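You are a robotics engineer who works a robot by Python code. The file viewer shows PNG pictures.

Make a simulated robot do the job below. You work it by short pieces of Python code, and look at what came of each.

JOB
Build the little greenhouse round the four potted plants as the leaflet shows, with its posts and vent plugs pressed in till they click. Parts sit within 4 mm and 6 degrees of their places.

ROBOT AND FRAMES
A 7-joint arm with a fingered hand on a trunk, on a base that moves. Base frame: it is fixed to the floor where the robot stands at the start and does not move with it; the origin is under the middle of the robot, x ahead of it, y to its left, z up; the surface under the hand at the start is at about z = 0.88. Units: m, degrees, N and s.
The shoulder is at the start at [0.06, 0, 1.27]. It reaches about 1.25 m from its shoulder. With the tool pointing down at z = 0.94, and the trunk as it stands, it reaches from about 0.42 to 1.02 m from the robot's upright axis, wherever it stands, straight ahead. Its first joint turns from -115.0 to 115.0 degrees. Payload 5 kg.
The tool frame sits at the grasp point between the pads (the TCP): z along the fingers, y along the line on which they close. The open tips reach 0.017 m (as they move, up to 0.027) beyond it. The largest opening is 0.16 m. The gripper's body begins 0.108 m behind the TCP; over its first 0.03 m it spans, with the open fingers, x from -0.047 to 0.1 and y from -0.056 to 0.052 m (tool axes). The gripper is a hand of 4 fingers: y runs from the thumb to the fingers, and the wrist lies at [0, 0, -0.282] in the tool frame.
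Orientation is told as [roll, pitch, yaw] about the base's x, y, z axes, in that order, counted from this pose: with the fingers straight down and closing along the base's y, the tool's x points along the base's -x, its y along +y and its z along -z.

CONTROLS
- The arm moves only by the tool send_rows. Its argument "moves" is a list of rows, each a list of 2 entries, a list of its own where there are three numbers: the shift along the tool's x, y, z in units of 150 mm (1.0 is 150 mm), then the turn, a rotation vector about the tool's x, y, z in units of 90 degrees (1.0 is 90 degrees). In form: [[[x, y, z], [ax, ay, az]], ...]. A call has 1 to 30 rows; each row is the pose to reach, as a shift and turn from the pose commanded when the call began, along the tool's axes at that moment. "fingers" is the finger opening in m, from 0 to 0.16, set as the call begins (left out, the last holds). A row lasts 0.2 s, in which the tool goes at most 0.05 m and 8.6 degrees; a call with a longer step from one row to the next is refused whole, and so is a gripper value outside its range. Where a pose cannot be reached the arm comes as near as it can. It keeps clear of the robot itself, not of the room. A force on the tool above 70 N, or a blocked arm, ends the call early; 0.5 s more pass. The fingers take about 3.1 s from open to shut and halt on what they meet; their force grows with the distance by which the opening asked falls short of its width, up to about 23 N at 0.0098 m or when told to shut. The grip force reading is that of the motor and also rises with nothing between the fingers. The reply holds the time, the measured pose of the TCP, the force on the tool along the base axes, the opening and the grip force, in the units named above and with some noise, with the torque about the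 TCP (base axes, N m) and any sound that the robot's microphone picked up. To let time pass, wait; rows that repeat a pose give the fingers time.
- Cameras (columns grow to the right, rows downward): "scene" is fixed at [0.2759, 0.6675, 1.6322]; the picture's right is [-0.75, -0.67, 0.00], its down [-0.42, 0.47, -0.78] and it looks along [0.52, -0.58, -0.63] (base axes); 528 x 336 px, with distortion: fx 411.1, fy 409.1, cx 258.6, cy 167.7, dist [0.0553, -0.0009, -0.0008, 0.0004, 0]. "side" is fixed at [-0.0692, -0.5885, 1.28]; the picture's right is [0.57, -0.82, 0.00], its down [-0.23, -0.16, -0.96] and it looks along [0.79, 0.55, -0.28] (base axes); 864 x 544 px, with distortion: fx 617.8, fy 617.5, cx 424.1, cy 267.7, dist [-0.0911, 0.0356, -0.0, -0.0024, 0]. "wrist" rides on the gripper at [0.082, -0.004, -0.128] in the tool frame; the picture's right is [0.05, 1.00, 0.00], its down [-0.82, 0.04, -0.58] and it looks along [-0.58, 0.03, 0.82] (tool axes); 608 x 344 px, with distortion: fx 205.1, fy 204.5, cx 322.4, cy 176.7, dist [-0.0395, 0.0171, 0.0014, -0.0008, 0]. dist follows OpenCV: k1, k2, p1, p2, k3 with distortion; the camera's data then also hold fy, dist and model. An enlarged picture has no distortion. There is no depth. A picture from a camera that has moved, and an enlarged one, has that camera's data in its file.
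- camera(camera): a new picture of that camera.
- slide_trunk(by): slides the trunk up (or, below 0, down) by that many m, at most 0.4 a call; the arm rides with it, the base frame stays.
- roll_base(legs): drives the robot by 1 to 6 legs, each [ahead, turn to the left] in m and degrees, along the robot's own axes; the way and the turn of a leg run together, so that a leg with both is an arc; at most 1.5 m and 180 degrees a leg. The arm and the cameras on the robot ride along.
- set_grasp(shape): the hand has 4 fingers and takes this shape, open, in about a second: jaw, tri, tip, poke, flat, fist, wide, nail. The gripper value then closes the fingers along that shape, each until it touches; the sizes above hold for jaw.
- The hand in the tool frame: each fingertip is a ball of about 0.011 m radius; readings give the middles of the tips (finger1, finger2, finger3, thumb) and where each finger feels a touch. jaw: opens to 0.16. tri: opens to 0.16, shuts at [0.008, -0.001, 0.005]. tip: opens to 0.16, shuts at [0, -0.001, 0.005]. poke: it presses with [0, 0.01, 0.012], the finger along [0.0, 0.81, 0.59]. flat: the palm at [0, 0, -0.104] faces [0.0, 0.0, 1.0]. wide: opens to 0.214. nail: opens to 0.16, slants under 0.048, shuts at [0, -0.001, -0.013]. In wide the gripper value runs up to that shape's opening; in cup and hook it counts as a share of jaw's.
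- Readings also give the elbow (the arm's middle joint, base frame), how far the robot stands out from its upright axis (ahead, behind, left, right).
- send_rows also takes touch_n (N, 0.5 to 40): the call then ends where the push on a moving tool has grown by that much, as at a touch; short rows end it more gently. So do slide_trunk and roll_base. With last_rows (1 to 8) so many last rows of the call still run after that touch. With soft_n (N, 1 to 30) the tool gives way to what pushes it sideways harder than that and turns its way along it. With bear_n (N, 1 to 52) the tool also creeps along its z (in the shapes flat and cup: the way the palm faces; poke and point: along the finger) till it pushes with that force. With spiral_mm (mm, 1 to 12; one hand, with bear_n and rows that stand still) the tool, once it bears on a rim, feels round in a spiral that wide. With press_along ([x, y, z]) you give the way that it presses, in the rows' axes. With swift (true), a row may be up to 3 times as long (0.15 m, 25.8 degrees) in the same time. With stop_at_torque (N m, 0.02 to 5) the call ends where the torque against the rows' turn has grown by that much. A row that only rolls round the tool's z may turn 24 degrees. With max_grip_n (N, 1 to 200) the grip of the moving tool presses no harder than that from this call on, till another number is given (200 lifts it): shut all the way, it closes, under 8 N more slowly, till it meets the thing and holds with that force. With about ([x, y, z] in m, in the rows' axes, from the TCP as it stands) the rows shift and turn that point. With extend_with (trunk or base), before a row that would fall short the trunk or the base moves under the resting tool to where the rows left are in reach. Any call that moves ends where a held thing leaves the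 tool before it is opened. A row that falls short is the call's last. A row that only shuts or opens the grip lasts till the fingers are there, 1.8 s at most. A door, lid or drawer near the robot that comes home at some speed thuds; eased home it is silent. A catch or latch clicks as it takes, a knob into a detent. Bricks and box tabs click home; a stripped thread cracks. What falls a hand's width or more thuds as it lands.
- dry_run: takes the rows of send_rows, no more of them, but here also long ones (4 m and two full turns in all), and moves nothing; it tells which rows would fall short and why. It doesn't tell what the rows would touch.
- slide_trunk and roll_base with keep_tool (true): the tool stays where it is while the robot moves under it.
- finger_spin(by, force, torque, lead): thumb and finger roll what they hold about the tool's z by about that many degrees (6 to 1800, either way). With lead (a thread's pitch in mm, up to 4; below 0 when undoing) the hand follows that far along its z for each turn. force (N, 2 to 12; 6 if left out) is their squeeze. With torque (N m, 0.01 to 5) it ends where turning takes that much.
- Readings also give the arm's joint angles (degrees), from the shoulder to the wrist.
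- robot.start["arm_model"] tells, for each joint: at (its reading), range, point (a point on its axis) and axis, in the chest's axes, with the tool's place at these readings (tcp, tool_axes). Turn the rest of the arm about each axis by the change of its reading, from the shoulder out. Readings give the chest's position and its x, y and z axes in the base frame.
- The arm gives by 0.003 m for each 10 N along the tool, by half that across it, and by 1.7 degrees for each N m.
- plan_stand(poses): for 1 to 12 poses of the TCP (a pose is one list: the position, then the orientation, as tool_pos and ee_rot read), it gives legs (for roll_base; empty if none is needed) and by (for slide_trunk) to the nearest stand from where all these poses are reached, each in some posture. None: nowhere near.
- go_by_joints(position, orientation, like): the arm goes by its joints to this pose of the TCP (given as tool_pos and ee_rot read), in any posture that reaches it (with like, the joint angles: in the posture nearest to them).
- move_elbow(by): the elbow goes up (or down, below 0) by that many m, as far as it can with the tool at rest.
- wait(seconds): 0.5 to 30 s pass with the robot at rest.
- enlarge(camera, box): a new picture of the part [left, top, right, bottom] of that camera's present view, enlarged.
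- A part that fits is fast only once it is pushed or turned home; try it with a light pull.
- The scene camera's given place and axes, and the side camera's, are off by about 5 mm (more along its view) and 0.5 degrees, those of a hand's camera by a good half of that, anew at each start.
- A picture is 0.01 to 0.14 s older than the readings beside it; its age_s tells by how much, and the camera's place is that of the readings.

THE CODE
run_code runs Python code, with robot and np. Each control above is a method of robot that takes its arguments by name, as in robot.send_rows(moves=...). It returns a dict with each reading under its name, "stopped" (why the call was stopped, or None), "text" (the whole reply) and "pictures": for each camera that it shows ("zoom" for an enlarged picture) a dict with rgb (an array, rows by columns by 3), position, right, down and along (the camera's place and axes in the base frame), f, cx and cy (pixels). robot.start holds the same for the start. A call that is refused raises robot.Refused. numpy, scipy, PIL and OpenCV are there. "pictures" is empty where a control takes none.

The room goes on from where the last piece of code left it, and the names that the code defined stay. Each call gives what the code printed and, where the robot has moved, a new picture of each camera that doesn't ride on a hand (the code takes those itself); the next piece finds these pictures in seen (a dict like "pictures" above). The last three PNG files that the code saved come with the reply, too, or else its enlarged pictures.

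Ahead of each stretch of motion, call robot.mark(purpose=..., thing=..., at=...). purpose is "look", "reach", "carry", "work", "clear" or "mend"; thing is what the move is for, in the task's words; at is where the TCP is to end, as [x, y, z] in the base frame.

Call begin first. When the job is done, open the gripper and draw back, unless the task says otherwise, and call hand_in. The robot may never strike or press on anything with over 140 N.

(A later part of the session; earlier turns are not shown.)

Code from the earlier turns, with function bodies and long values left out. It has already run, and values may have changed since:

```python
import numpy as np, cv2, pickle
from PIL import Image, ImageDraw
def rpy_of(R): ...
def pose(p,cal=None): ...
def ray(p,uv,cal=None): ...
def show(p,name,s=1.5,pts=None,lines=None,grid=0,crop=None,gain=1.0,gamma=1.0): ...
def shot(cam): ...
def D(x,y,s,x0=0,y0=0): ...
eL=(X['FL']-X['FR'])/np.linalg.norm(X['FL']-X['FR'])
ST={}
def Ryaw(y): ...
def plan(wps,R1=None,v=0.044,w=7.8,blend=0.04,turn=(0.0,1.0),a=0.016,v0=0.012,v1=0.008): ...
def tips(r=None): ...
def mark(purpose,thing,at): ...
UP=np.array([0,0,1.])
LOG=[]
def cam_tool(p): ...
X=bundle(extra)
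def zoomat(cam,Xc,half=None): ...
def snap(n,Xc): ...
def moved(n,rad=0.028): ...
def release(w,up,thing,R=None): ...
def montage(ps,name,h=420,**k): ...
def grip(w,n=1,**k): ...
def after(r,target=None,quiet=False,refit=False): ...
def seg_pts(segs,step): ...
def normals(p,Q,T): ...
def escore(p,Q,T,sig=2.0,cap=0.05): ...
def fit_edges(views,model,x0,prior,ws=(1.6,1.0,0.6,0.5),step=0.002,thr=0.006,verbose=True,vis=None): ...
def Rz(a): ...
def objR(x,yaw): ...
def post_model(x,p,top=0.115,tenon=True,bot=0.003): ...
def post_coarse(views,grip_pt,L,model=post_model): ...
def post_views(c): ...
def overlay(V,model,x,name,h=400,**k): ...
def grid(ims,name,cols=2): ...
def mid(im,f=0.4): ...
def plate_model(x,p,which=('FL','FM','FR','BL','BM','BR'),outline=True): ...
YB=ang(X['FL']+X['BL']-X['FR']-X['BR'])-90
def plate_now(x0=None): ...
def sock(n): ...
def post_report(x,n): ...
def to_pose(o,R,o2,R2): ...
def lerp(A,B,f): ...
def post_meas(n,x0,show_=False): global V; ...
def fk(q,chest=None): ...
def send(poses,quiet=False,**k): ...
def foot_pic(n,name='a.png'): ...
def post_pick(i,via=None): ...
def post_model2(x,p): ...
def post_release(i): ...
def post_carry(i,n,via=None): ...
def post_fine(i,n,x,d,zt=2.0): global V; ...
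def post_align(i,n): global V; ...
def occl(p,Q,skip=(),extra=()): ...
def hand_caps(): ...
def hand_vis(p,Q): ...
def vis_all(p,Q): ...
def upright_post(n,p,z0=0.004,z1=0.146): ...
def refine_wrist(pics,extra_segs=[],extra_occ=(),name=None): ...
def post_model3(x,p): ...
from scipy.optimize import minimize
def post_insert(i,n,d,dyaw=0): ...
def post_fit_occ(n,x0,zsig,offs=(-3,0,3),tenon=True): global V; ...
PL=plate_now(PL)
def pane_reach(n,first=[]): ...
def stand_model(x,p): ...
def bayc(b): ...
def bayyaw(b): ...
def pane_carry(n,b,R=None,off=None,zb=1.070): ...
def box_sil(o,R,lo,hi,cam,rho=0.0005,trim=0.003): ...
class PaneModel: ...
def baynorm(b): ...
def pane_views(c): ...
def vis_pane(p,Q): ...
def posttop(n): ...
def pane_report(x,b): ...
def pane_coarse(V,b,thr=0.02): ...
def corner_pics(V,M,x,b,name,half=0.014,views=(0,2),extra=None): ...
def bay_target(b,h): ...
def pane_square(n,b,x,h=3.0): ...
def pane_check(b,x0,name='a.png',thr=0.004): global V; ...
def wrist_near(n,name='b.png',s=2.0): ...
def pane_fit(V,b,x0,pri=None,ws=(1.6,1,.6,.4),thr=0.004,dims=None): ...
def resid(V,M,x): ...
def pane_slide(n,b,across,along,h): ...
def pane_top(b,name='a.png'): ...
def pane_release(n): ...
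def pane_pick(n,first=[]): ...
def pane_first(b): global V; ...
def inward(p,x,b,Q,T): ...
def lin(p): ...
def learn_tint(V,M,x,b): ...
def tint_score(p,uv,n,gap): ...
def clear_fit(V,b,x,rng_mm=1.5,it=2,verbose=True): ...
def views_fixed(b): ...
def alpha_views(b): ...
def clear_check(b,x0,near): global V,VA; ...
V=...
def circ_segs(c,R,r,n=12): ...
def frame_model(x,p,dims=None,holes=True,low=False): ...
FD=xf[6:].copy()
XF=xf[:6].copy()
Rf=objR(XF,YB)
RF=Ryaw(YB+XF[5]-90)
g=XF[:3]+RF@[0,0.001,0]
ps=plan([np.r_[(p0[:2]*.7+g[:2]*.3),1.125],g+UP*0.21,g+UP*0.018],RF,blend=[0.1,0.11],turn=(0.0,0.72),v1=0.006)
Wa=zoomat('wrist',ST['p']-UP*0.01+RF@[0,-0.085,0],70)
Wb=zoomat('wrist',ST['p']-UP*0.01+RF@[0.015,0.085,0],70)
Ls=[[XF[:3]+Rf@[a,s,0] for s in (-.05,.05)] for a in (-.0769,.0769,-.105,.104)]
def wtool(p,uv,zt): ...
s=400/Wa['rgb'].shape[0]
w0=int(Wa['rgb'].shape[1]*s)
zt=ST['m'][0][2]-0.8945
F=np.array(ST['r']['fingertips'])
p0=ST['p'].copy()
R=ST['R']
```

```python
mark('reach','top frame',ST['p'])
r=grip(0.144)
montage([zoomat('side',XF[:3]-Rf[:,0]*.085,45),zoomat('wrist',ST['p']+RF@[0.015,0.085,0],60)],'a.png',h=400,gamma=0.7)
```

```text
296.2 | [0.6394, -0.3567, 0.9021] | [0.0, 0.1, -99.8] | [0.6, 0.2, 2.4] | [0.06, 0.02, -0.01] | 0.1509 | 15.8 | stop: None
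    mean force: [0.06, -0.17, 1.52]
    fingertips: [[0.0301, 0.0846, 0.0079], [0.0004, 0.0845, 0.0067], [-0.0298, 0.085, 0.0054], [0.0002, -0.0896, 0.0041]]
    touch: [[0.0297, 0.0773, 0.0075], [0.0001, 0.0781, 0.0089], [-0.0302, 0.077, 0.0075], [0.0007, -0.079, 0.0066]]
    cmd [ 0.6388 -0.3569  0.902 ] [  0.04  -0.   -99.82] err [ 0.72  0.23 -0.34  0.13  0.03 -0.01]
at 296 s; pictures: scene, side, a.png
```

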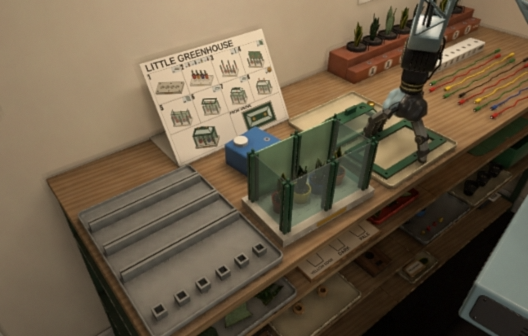

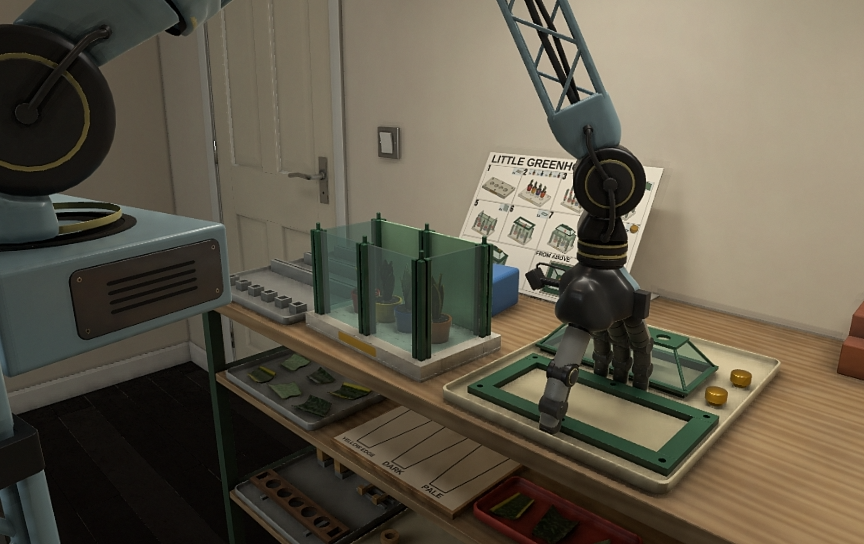

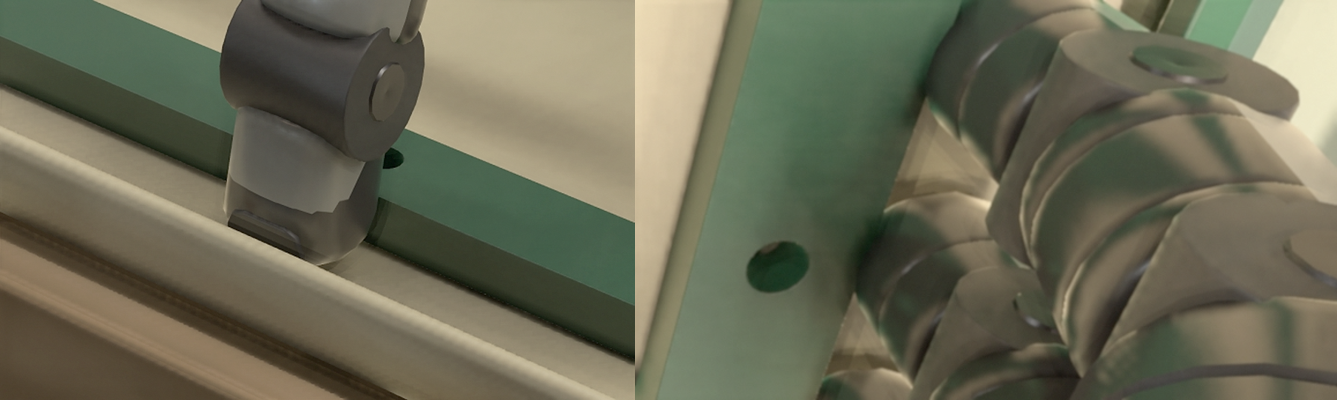

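```python
p0=ST['p'].copy(); R=ST['R']; tF=PL[:3]+UP*(0.150+0.0175)
mark('carry','top frame',tF)
r=send([(p0+UP*z/1000,R) for z in (1.5,4,8,13,17.5,20)])
def frame_views(c): return [zoomat('side',c+eL*0.075,90),zoomat('side',c-eL*0.075,95),zoomat('scene',c+eL*0.075,44),zoomat('scene',c-eL*0.075,44)]
def frame_edges(x,p):
    S=frame_model(x,p); R=objR(x,YB); cam=R.T@(pose(p)[0]-x[:3]); a,b=FD[:2]; t=.004; h=-0.010; sx,sy=np.sign(cam[:2])
    E=[((sx*a,-b+t,h),(sx*a,b-t,h)),((-a+t,sy*b,h),(a-t,sy*b,h))]
    return S+[(x[:3]+R@np.array(A),x[:3]+R@np.array(B)) for A,B in E]
def rigid_coarse(V,model,x0,yaw,rngs,vis,step=0.004,cap=0.03):
    loc=[]; R=objR(x0,yaw)
    for p in V:
        Q,T,I=seg_pts(model(x0,p),step); k=vis(p,Q); loc.append(((Q[k]-x0[:3])@R,T[k]@R))
    S=np.array([.001]*3+[1,1,1])
    def sc(v,sig):
        x=x0[:6]+np.array(v)*S; R=objR(x,yaw); return sum(escore(p,x[:3]+q@R.T,t@R.T,sig=sig,cap=cap) for p,(q,t) in zip(V,loc) if len(q))
    import itertools
    c=sorted([(sc(v,3.0),v) for v in itertools.product(*rngs)],reverse=True)[:3]
    rs=[minimize(lambda v:-sc(v,2.0),v,method='Nelder-Mead',options=dict(initial_simplex=np.array(v)+np.vstack([np.zeros(6),np.diag([.8,.8,.8,.4,.4,.4])]),xatol=.04,fatol=.3,maxfev=400)) for _,v in c]
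    return x0[:6]+min(rs,key=lambda r:r.fun).x*S
def frame_fit(x0,name='a.png',vis=hand_vis,rngs=None):
    global V
    V=frame_views(x0[:3])
    x=rigid_coarse(V,frame_edges,x0,YB,rngs or [(-1.5,0,1.5),(-1.5,0,1.5),(-3,-1.5,0,1.5),(-1,0,1),(-1,0,1),(0,)],vis)
    x,sd=fit_edges(V,frame_edges,x,[.003]*3+[2,2,2],ws=(1.2,.8,.5),vis=vis)
    print('    frame',x[:3],'tilt',x[3:5].round(2),'yaw to plate',round(x[5]+YB-PL[3],2),'in tool',(ST['R'].T@(x[:3]-ST['p'])*1000).round(2))
    if name: grid(overlay([V[1],V[2]],frame_edges,x,'',h=420,gamma=0.8),name)
    return x
x0=XF.copy(); x0[2]+=0.02; xf=frame_fit(x0)
```

```text
298.1 | [0.6375, -0.356, 0.9193] | [0.0, 0.1, -99.8] | [-0.8, -0.2, 0.3] | [-0.01, 0.0, 0.01] | 0.1428 | 0.0 | stop: stopped in row 6: the held thing left the tool; the commanded pose is now the measured one
    fingertips: [[0.0301, 0.0817, 0.0071], [0.0007, 0.0819, 0.0064], [-0.0303, 0.0816, 0.007], [0.001, -0.0834, 0.0052]]
    stopped in row 6: the held thing left the tool; the commanded pose is now the measured one
    cmd [ 0.6381 -0.3565  0.9201] [ -0.11   0.13 -99.81] err [ 0.04  0.13 -0.69 -0.02 -0.12 -0.06]
    fit: n [316, 259, 281, 251] med|r| mm 0.075 inl 0.88
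    frame [ 0.6429 -0.3562  0.9101] tilt [0.4  1.61] yaw to plate 2.72 in tool [1.06 4.68 9.97]
at 298 s; pictures: scene, side, a.png
```

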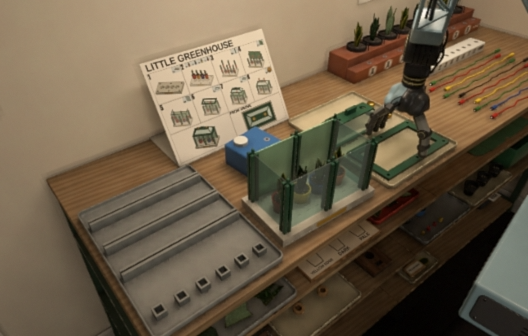

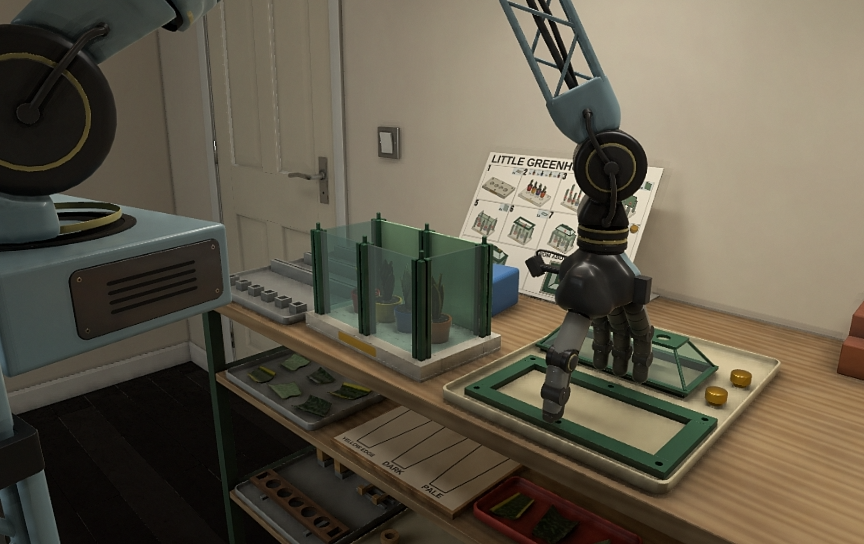

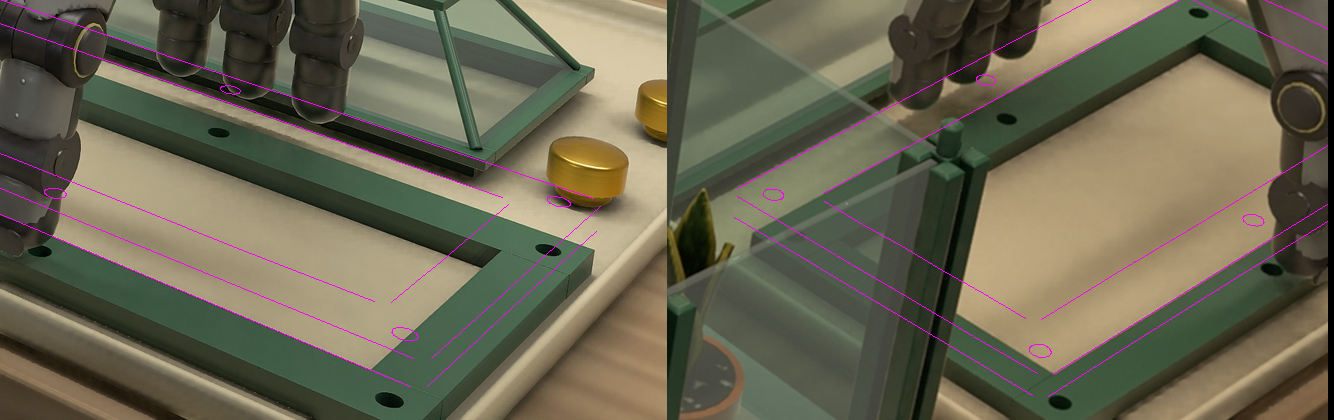

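```python
x0=XF.copy(); x0[:3]+=Rf@[-0.005,0,0]
xf=frame_fit(x0,rngs=[(-2,0,2),(-2,0,2),(0,),(0,),(0,),(-1,0,1)])
print('shift in frame axes mm',(Rf.T@(xf[:3]-XF[:3])*1000).round(2),'yaw',xf[5]-XF[5]); moved('roof',0.02)
hold={'pane':[], 'post':[], 'none':[], 'pot':[]}
for r,pc,Rc,e in LOG[11:]:
    w=r['grip_width']; f=r['ft_force'][2]
    if r['grasp_force']<0.5 and r['stopped'] is None: hold['none'].append(f)
    elif w<0.005 and pc[2]>1.15: hold['pane'].append(f)
    elif 0.012<w<0.02 and pc[2]>1.06: hold['post'].append(f)
for k,v in hold.items(): 
    if v: print(k,len(v),np.mean(v).round(2),(np.std(v)/len(v)**.5).round(2))
```

```text
fit: n [560, 670, 658, 531] med|r| mm 0.067 inl 0.94
    frame [ 0.6305 -0.3562  0.8945] tilt [-0.02  0.02] yaw to plate 2.58 in tool [-1.1  -7.47 25.62]
shift in frame axes mm [-7.45 -0.68  0.03] yaw -0.2883038957997135
moved roof {'side': (np.float64(0.0), np.float64(0.0), 0.93), 'scene': (np.float64(0.0), np.float64(0.0), 1.0)}
Traceback (most recent call last):
  File "code78", line 6, in <module>
    for r,pc,Rc,e in LOG[11:]:
        ^^^^^^^^^
ValueError: too many values to unpack (expected 4)
at 298 s; pictures: a.png
```

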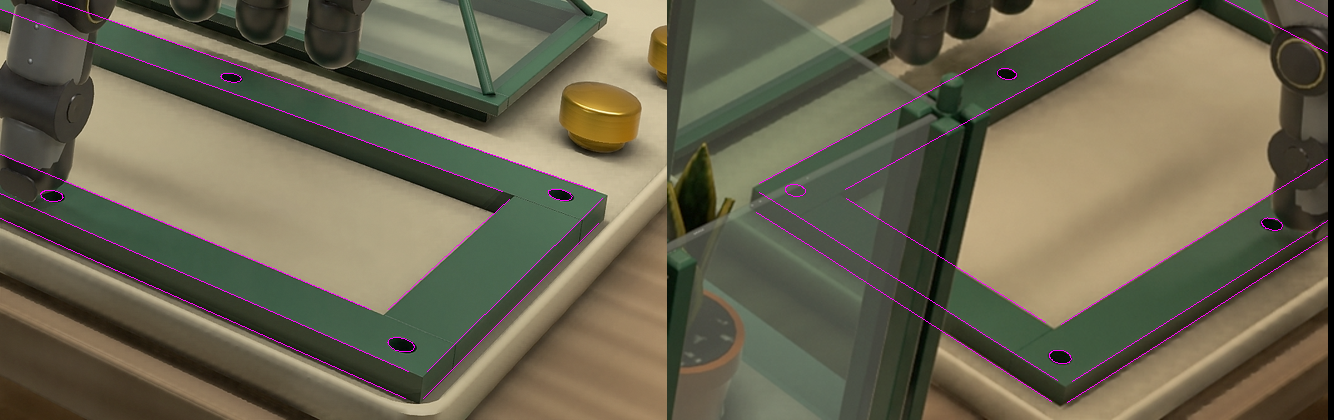

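```python
hold={'pane':[], 'post':[], 'none':[]}
for it in LOG:
    if not isinstance(it,tuple): continue
    r,pc,Rc,e=it; w=r['grip_width']; f=r['ft_force'][2]
    if r['grasp_force']<0.5 and r['stopped'] is None: hold['none'].append(f)
    elif w<0.005 and pc[2]>1.15: hold['pane'].append(f)
    elif 0.012<w<0.02 and pc[2]>1.06: hold['post'].append(f)
    if r.get('heard'): print(r['grasp_force'],r['ft_force'],r['fingertips'][1],r['fingertips'][3],r.get('touch'))
for k,v in hold.items(): 
    if v: print(k,len(v),np.mean(v).round(2),(np.std(v)/len(v)**.5).round(2))
print(LOG[-1][0]['text'])
print(LOG[-2][0]['text'])
z=zoomat('side',tips()[3]+UP*0.01,30); show(z,'a.png',1.0,gamma=0.6,pts=[tips()[3]])
```

```text
19.1 [0.3, 1.7, 16.2] [0.0002, 0.0126, 0.0042] [-0.0003, -0.0168, 0.002] [None, [-0.0004, 0.0053, 0.0041], None, [-0.0001, -0.0081, 0.0004]]
15.3 [-2.5, 0.3, 15.6] [0.0004, 0.0128, 0.0052] [0.0003, -0.0176, 0.0033] [None, [0.0, 0.006, 0.0046], None, [0.0, -0.0094, 0.0021]]
14.4 [0.7, -2.9, 12.4] [-0.0004, 0.0125, 0.005] [-0.0002, -0.0193, 0.003] [None, [-0.0003, 0.0053, 0.0039], None, [-0.0001, -0.0099, 0.0015]]
17.1 [-1.3, 0.2, 12.7] [0.0005, 0.0143, 0.0052] [-0.0001, -0.0168, 0.002] [None, [0.0003, 0.0075, 0.0035], None, [-0.0002, -0.0083, 0.0008]]
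22.7 [-1.6, 0.5, 13.4] [0.0003, 0.0168, 0.0047] [0.0003, -0.0198, 0.0031] [None, [0.0002, 0.01, 0.0053], None, [0.0008, -0.01, 0.0033]]
22.9 [-2.5, -1.3, 13.7] [-0.0005, 0.0149, 0.0056] [0.0001, -0.0198, 0.0029] [None, [-0.0001, 0.0089, 0.0048], None, [-0.0001, -0.0111, 0.0033]]
pane 11 -0.61 0.14
post 14 -0.5 0.11
none 31 0.07 0.07
t: 298.1
tool_pos: [0.6375, -0.356, 0.9193]
ee_rot: [0.0, 0.1, -99.8]
ft_force: [-0.8, -0.2, 0.3]
moment: [-0.01, 0.0, 0.01]
grip_width: 0.1428
grasp_force: 0.0
shape: jaw
fingertips: [[0.0301, 0.0817, 0.0071], [0.0007, 0.0819, 0.0064], [-0.0303, 0.0816, 0.007], [0.001, -0.0834, 0.0052]]
joint angles: [19.9, 44.7, -21.5, 114.5, 34.7, 27.2, -57.4]
elbow: [0.5204, -0.1453, 1.5972]
joints allow a turn about the tool's z of: [260.0, -200.0]
trunk travel left (down, up): [-0.625, 0.365]
robot x, y, heading: [0.1083, 0.0036, 0.0]
stands out: [0.632, 0.31, 0.35, 0.423]
chest position: [0.1101, 0.0004, 1.2693]
chest axes: [[1.0, -0.0003, -0.0001], [0.0003, 1.0, 0.0001], [0.0001, -0.0001, 1.0]]
stopped in row 6: the held thing left the tool; the commanded pose is now the measured one
t: 296.2
tool_pos: [0.6394, -0.3567, 0.9021]
ee_rot: [0.0, 0.1, -99.8]
ft_force: [0.6, 0.2, 2.4]
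mean force: [0.06, -0.17, 1.52]
moment: [0.06, 0.02, -0.01]
grip_width: 0.1509
grasp_force: 15.8
shape: jaw
fingertips: [[0.0301, 0.0846, 0.0079], [0.0004, 0.0845, 0.0067], [-0.0298, 0.085, 0.0054], [0.0002, -0.0896, 0.0041]]
touch: [[0.0297, 0.0773, 0.0075], [0.0001, 0.0781, 0.0089], [-0.0302, 0.077, 0.0075], [0.0007, -0.079, 0.0066]]
joint angles: [20.7, 46.5, -20.4, 114.0, 35.8, 25.8, -58.3]
elbow: [0.5306, -0.1497, 1.5848]
joints allow a turn about the tool's z of: [260.0, -200.0]
trunk travel left (down, up): [-0.625, 0.365]
robot x, y, heading: [0.1084, 0.0036, 0.0]
stands out: [0.635, 0.31, 0.35, 0.423]
chest position: [0.11, 0.0006, 1.2694]
chest axes: [[1.0, -0.0002, 0.0001], [0.0002, 1.0, -0.0001], [-0.0001, 0.0001, 1.0]]
at 298 s; pictures: a.png
```

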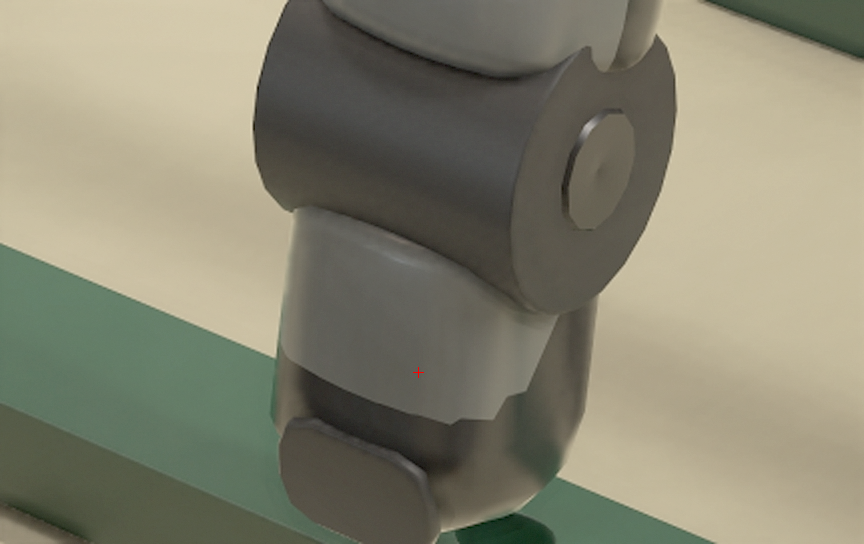

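```python
XF2=xf.copy(); Rf2=objR(XF2,YB); RF=Ryaw(YB+XF2[5]-90)
t=XF[:3]+RF@[0,-0.002,0]; t[2]=0.945
mark('mend','top frame',t)
send(plan([t],RF),quiet=True)
r=after(robot.set_grasp(shape='wide'),(ST['p'],ST['R']))
t[2]=0.925; mark('mend','top frame',t)
r=send([(ST['p'],RF)]+plan([t],RF),fingers=0.158)
montage([zoomat('side',ST['p']+UP*0.03,90),zoomat('scene',ST['p']+UP*0.03,44)],'a.png',h=480,gamma=0.6,pts=tips())
```

```text
cmd [ 0.636  -0.3565  0.945 ] [   0.      0.   -100.09] err [ 0.42  0.89 -0.41  0.11 -0.15  0.28]
299.9 | [0.6361, -0.3553, 0.9451] | [0.0, 0.1, -99.8] | [-0.8, -0.4, -0.1] | [-0.03, 0.01, -0.01] | 0.2131 | 0.1 | stop: None
    fingertips: [[0.03, 0.1186, -0.0109], [-0.0005, 0.1179, -0.011], [-0.031, 0.1176, -0.0113], [0.0003, -0.1179, -0.0156]]
    cmd [ 0.636  -0.3565  0.945 ] [   0.      0.   -100.09] err [ 0.42  0.86 -0.72  0.12 -0.08  0.28]
302.3 | [0.6376, -0.3544, 0.9258] | [0.0, 0.1, -99.8] | [-0.3, 0.5, 0.9] | [-0.01, 0.04, 0.01] | 0.1581 | 0.2 | stop: None
    fingertips: [[0.0301, 0.0887, 0.0065], [-0.0002, 0.0889, 0.0065], [-0.0302, 0.0888, 0.006], [-0.0001, -0.0909, 0.0042]]
    cmd [ 0.636  -0.3565  0.925 ] [   0.      0.   -100.09] err [ 1.2   2.16  0.04  0.13 -0.04  0.3 ]
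at 302 s; pictures: scene, side, a.png
```

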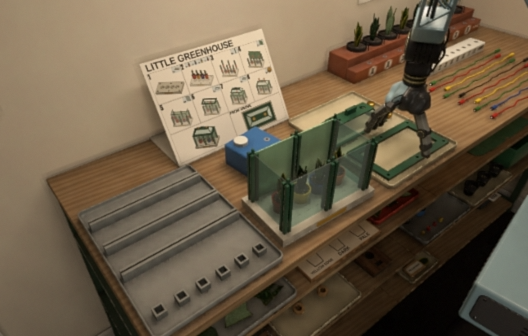

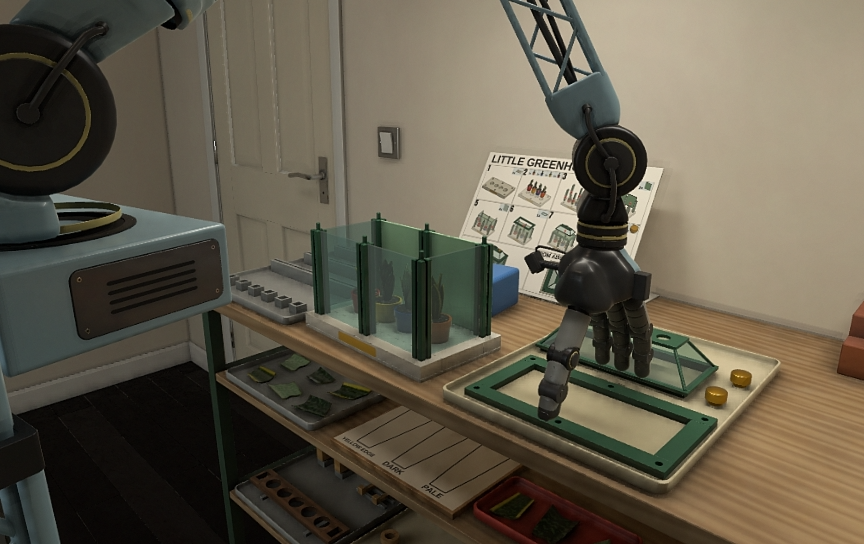

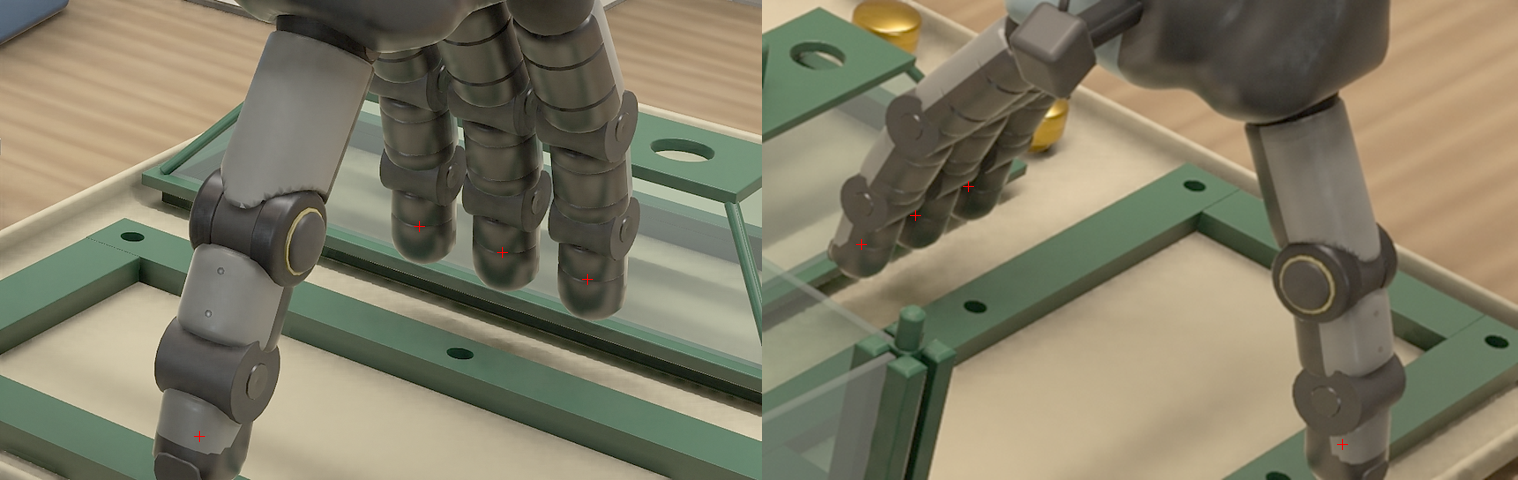

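```python
YF=YB+XF2[5]; RI=Ryaw(YF); t=XF2[:3]+RI@[0,0.0015,0]; t[2]=0.912
mark('mend','top frame',t-UP*0.018)
ps=plan([t+UP*0.016,t],RI,blend=0.004,turn=(0.0,0.6),v1=0.005); print(len(ps))
r=send(ps,fingers=0.183)
Wa=zoomat('wrist',ST['p']-UP*0.01+RI@[0,-0.108,0],70); Wb=zoomat('wrist',ST['p']-UP*0.01+RI@[0.01,0.108,0],80)
Ls=[[XF2[:3]+Rf2@[a,s,0] for a in (-.05,.05)] for s in (-.1183,.1183)]
montage([Wa,Wb],'a.png',h=400,lines=Ls,gamma=0.7)
montage([zoomat('side',tips()[3],40),zoomat('scene',tips()[1],30)],'b.png',h=420,lines=Ls,gamma=0.7,pts=tips())
```

```text
13
305.3 | [0.6317, -0.3541, 0.9109] | [-0.1, 0.0, -10.1] | [0.5, 0.6, -0.4] | [-0.01, 0.03, 0.0] | 0.1806 | 0.0 | stop: None
    fingertips: [[0.0299, 0.1019, 0.0], [0.0, 0.1027, 0.0], [-0.0306, 0.1016, 0.0005], [-0.0005, -0.1038, -0.004]]
    cmd [ 0.6308 -0.3547  0.912 ] [  0.     0.   -10.09] err [ 1.71  0.4  -1.34 -0.08  0.07  0.02]
at 305 s; pictures: scene, side, a.png, b.png
```

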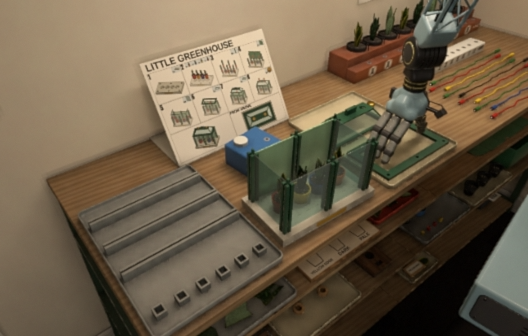

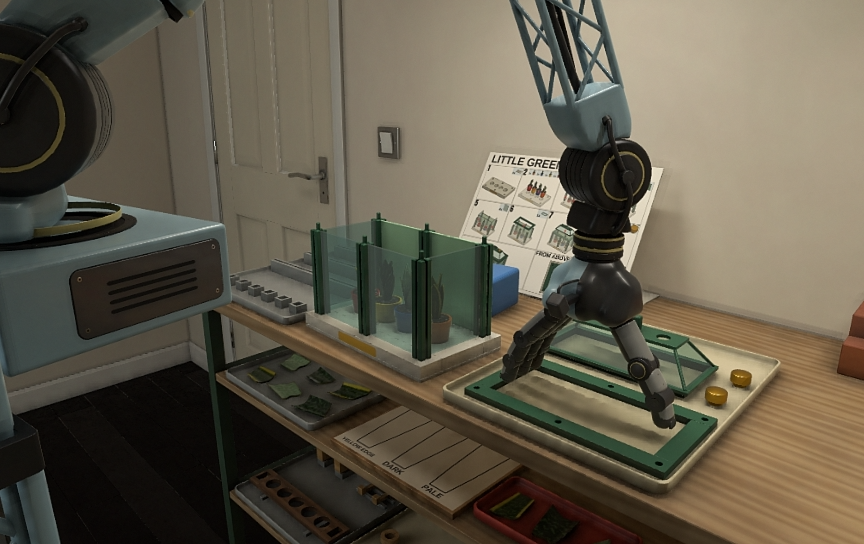

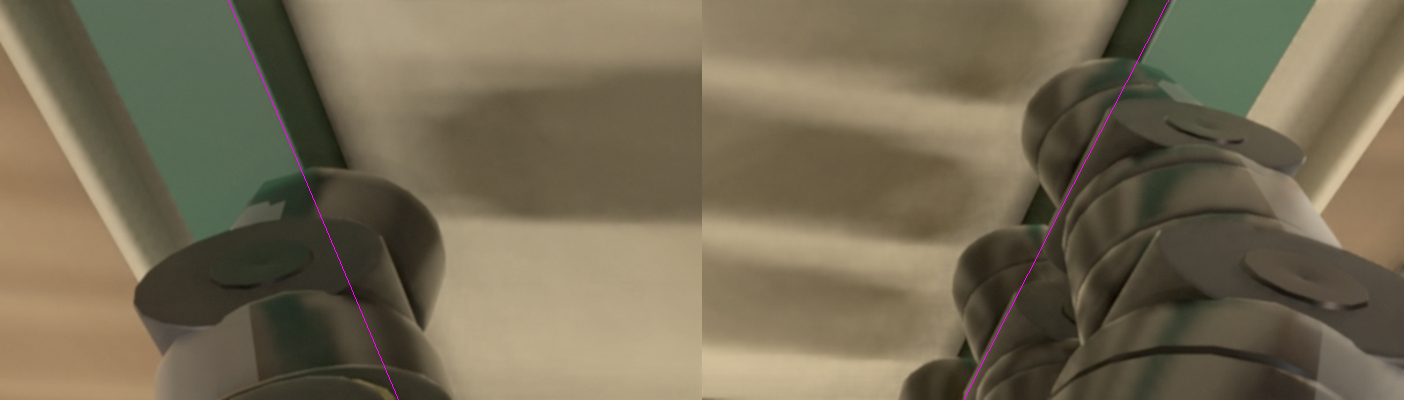

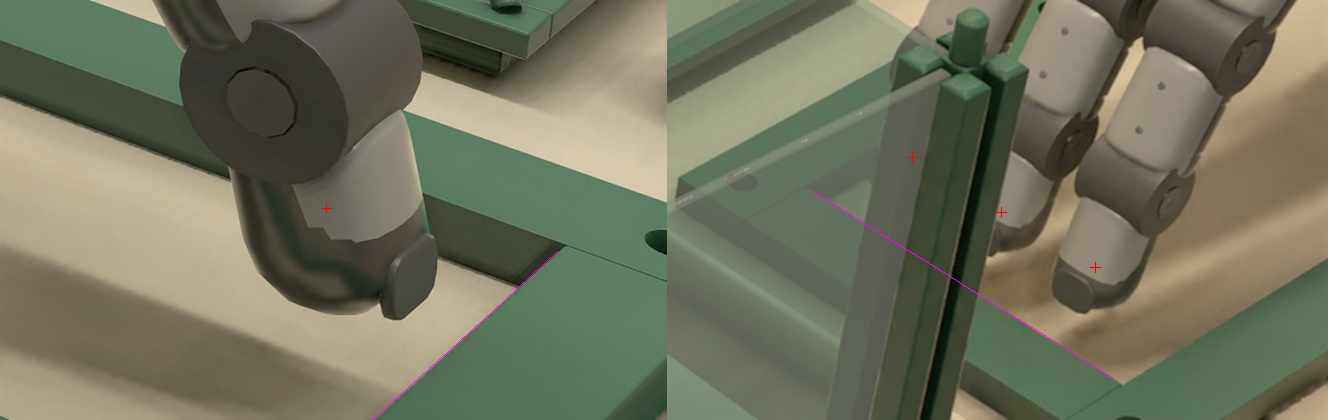

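```python
import inspect
print(ST['p'], rpy_of(ST['R']))
print(ST['r']['text'][:1500])
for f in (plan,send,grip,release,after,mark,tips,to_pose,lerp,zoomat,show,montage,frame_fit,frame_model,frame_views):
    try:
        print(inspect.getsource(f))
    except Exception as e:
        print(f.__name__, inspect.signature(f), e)
```

```text
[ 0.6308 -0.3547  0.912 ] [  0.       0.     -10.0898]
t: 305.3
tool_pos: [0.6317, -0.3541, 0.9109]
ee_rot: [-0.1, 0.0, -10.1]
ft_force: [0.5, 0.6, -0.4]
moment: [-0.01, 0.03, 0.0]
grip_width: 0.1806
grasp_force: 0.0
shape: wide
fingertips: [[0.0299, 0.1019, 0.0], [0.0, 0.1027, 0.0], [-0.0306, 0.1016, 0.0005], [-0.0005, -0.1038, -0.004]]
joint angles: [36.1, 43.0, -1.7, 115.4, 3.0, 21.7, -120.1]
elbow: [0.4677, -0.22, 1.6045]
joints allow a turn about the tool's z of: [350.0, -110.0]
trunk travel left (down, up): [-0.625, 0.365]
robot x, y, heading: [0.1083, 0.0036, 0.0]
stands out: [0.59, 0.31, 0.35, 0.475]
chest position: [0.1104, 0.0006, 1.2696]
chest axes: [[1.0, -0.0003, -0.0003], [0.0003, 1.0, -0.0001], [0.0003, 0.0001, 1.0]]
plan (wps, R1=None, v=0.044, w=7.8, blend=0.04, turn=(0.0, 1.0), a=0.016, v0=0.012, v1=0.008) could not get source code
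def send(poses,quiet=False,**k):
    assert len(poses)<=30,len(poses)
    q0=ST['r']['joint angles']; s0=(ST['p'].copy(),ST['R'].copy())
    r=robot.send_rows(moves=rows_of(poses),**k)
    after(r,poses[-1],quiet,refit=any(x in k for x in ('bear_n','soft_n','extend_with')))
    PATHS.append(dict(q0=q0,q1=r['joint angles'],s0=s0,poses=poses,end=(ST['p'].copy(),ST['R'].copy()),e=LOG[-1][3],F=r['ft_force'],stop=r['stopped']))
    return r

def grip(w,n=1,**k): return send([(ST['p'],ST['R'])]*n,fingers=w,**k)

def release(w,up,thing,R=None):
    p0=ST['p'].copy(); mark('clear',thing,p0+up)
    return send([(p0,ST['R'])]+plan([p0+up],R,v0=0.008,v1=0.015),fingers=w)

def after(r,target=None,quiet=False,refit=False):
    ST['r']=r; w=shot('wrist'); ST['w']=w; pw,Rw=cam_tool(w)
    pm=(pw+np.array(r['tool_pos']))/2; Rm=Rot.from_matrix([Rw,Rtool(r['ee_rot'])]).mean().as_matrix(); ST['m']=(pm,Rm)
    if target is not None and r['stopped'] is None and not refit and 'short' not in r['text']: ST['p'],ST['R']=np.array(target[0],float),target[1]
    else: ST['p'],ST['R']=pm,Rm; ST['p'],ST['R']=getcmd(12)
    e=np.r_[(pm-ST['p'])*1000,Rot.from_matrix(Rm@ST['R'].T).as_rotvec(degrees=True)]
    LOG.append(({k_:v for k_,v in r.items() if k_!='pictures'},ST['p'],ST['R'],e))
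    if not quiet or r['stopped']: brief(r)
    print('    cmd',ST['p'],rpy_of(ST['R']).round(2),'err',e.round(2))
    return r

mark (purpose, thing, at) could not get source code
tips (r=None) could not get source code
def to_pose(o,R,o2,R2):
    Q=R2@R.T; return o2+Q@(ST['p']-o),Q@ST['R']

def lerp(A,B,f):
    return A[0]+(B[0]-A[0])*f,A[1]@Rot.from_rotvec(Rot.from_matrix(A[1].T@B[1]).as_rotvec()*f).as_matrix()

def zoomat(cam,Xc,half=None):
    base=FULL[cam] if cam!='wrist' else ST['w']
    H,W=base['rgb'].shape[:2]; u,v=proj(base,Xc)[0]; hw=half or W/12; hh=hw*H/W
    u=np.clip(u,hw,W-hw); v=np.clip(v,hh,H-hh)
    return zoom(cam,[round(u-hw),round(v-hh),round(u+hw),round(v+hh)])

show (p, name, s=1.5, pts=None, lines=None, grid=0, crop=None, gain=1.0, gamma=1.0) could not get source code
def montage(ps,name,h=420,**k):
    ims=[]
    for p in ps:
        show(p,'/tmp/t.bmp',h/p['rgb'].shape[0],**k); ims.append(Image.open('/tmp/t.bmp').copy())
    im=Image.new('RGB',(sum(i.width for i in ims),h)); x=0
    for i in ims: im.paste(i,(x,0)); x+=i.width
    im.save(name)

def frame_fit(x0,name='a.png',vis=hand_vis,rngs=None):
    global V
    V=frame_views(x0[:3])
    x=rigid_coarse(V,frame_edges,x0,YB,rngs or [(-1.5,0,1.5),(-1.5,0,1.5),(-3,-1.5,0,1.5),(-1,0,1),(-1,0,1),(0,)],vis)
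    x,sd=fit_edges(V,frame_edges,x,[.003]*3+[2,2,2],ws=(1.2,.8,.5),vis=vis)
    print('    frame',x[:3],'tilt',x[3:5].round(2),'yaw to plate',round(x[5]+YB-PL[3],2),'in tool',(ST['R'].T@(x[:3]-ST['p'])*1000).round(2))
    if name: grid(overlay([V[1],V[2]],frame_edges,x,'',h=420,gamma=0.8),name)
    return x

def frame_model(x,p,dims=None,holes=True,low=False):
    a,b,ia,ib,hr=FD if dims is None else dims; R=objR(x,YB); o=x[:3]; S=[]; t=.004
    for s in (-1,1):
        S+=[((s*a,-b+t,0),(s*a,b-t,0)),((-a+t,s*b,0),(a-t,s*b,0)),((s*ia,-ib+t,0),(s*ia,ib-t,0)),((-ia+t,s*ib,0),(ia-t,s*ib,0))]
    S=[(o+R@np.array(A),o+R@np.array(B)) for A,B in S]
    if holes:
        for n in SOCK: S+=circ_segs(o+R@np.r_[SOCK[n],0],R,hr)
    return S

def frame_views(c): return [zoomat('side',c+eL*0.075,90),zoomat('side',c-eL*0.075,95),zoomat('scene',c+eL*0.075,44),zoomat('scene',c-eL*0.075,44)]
at 305 s; pictures: none, as the robot has not moved
```

```python
w=shot('wrist'); ST['w']=w
show(w,'a.png',2)
z1=zoomat('side',np.array([0.63,-0.355,0.91]),190); z2=zoomat('scene',np.array([0.63,-0.355,0.91]),70)
show(z1,'b.png',1.3); show(z2,'c.png',2)
print(XF2, FD)
```

```text
[ 0.6305 -0.3562  0.8945 -0.022   0.0187  2.5745] [0.0769 0.1419 0.053  0.1183 0.004 ]
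at 305 s; pictures: a.png, b.png, c.png
```

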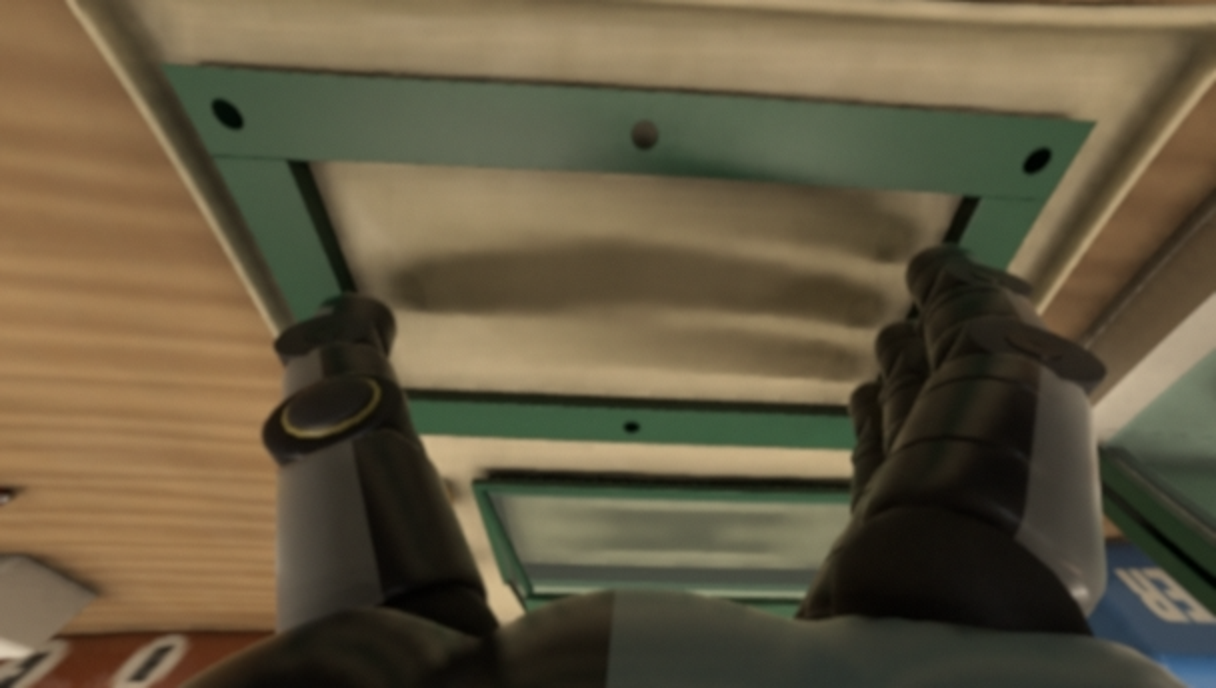

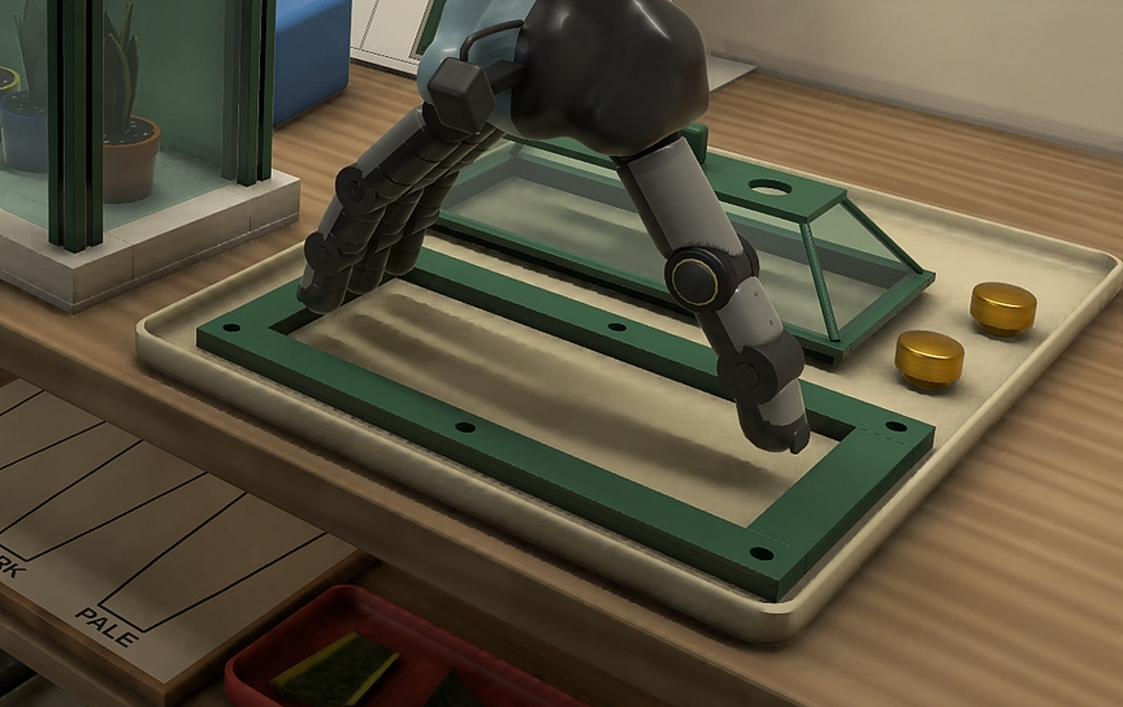

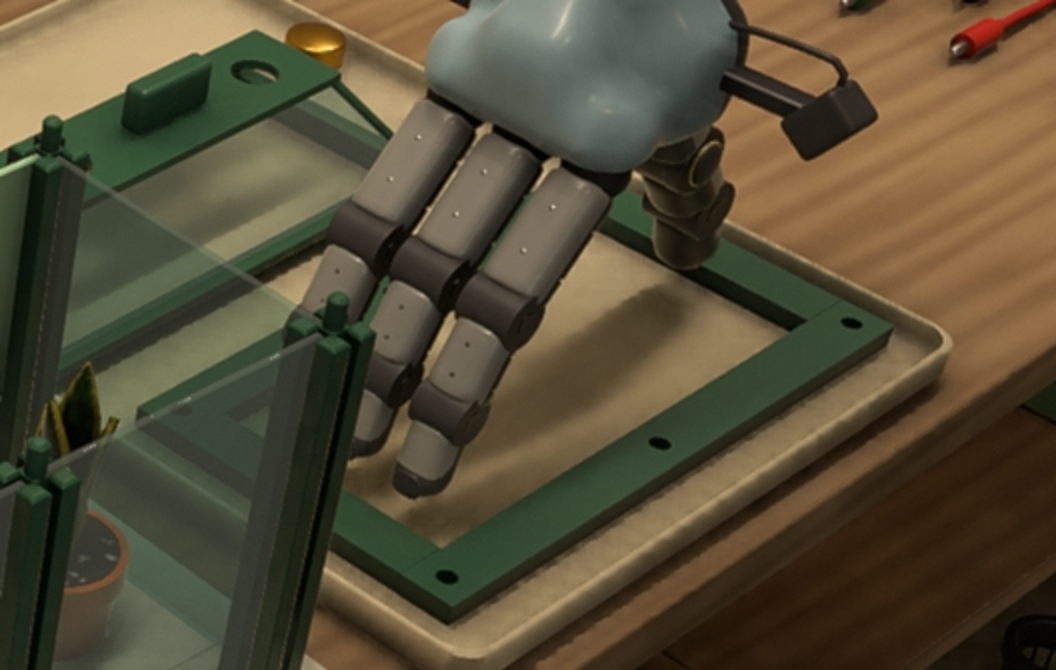

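```python
p=ST['p'].copy(); tgt=p.copy(); tgt[2]=0.889
mark('mend','top frame',[tgt[0],tgt[1],0.892])
poses=[(np.r_[p[:2],z],ST['R']) for z in (0.907,0.902,0.899,0.897,0.895,0.8935,0.892,0.8905,0.889)]
r=send(poses,touch_n=14)
print(r['text'])
print(tips())
z1=zoomat('side',np.array([0.612,-0.46,0.90]),72); z2=zoomat('side',np.array([0.63,-0.245,0.90]),72); z3=zoomat('scene',np.array([0.63,-0.245,0.90]),44); z4=zoomat('scene',np.array([0.612,-0.46,0.90]),44)
montage([z1,z2],'a.png',h=480); montage([z3,z4],'b.png',h=480); show(ST['w'],'c.png',2)
```

```text
307.9 | [0.6313, -0.354, 0.8952] | [0.4, 0.0, -10.1] | [0.4, 1.0, 4.9] | [0.19, -0.02, 0.0] | 0.1849 | 4.9 | stop: stopped in row 9: the force on the tool changed by as much as was asked; the commanded pose now lies on the row's line, as far along as the tool got
    fingertips: [[0.0297, 0.1009, 0.0005], [-0.0001, 0.1007, -0.0011], [-0.0306, 0.1016, 0.0005], [0.0002, -0.1048, -0.0039]]
    touch: [[0.0303, 0.1014, 0.0094], [0.0002, 0.1018, 0.0087], [-0.0305, 0.1011, 0.0083], [-0.0002, -0.1048, 0.0077]]
    stopped in row 9: the force on the tool changed by as much as was asked; the commanded pose now lies on the row's line, as far along as the tool got
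    cmd [ 0.6309 -0.3547  0.893 ] [  0.01  -0.04 -10.1 ] err [ 0.73  0.5   1.74  0.32 -0.02 -0.02]
t: 307.9
tool_pos: [0.6313, -0.354, 0.8952]
ee_rot: [0.4, 0.0, -10.1]
ft_force: [0.4, 1.0, 4.9]
moment: [0.19, -0.02, 0.0]
grip_width: 0.1849
grasp_force: 4.9
shape: wide
fingertips: [[0.0297, 0.1009, 0.0005], [-0.0001, 0.1007, -0.0011], [-0.0306, 0.1016, 0.0005], [0.0002, -0.1048, -0.0039]]
touch: [[0.0303, 0.1014, 0.0094], [0.0002, 0.1018, 0.0087], [-0.0305, 0.1011, 0.0083], [-0.0002, -0.1048, 0.0077]]
joint angles: [36.7, 44.8, -1.1, 114.9, 2.8, 20.5, -120.0]
elbow: [0.4742, -0.2297, 1.595]
joints allow a turn about the tool's z of: [350.0, -110.0]
trunk travel left (down, up): [-0.625, 0.365]
robot x, y, heading: [0.1084, 0.0036, 0.0]
stands out: [0.589, 0.31, 0.35, 0.475]
chest position: [0.1099, 0.0005, 1.2695]
chest axes: [[1.0, -0.0001, 0.0001], [0.0001, 1.0, 0.0], [-0.0001, 0.0, 1.0]]
stopped in row 9: the force on the tool changed by as much as was asked; the commanded pose now lies on the row's line, as far along as the tool got
[[ 0.6198 -0.2495  0.8954]
 [ 0.6491 -0.2549  0.897 ]
 [ 0.6792 -0.2593  0.8954]
 [ 0.6127 -0.4572  0.8984]]
at 308 s; pictures: scene, side, a.png, b.png, c.png
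```

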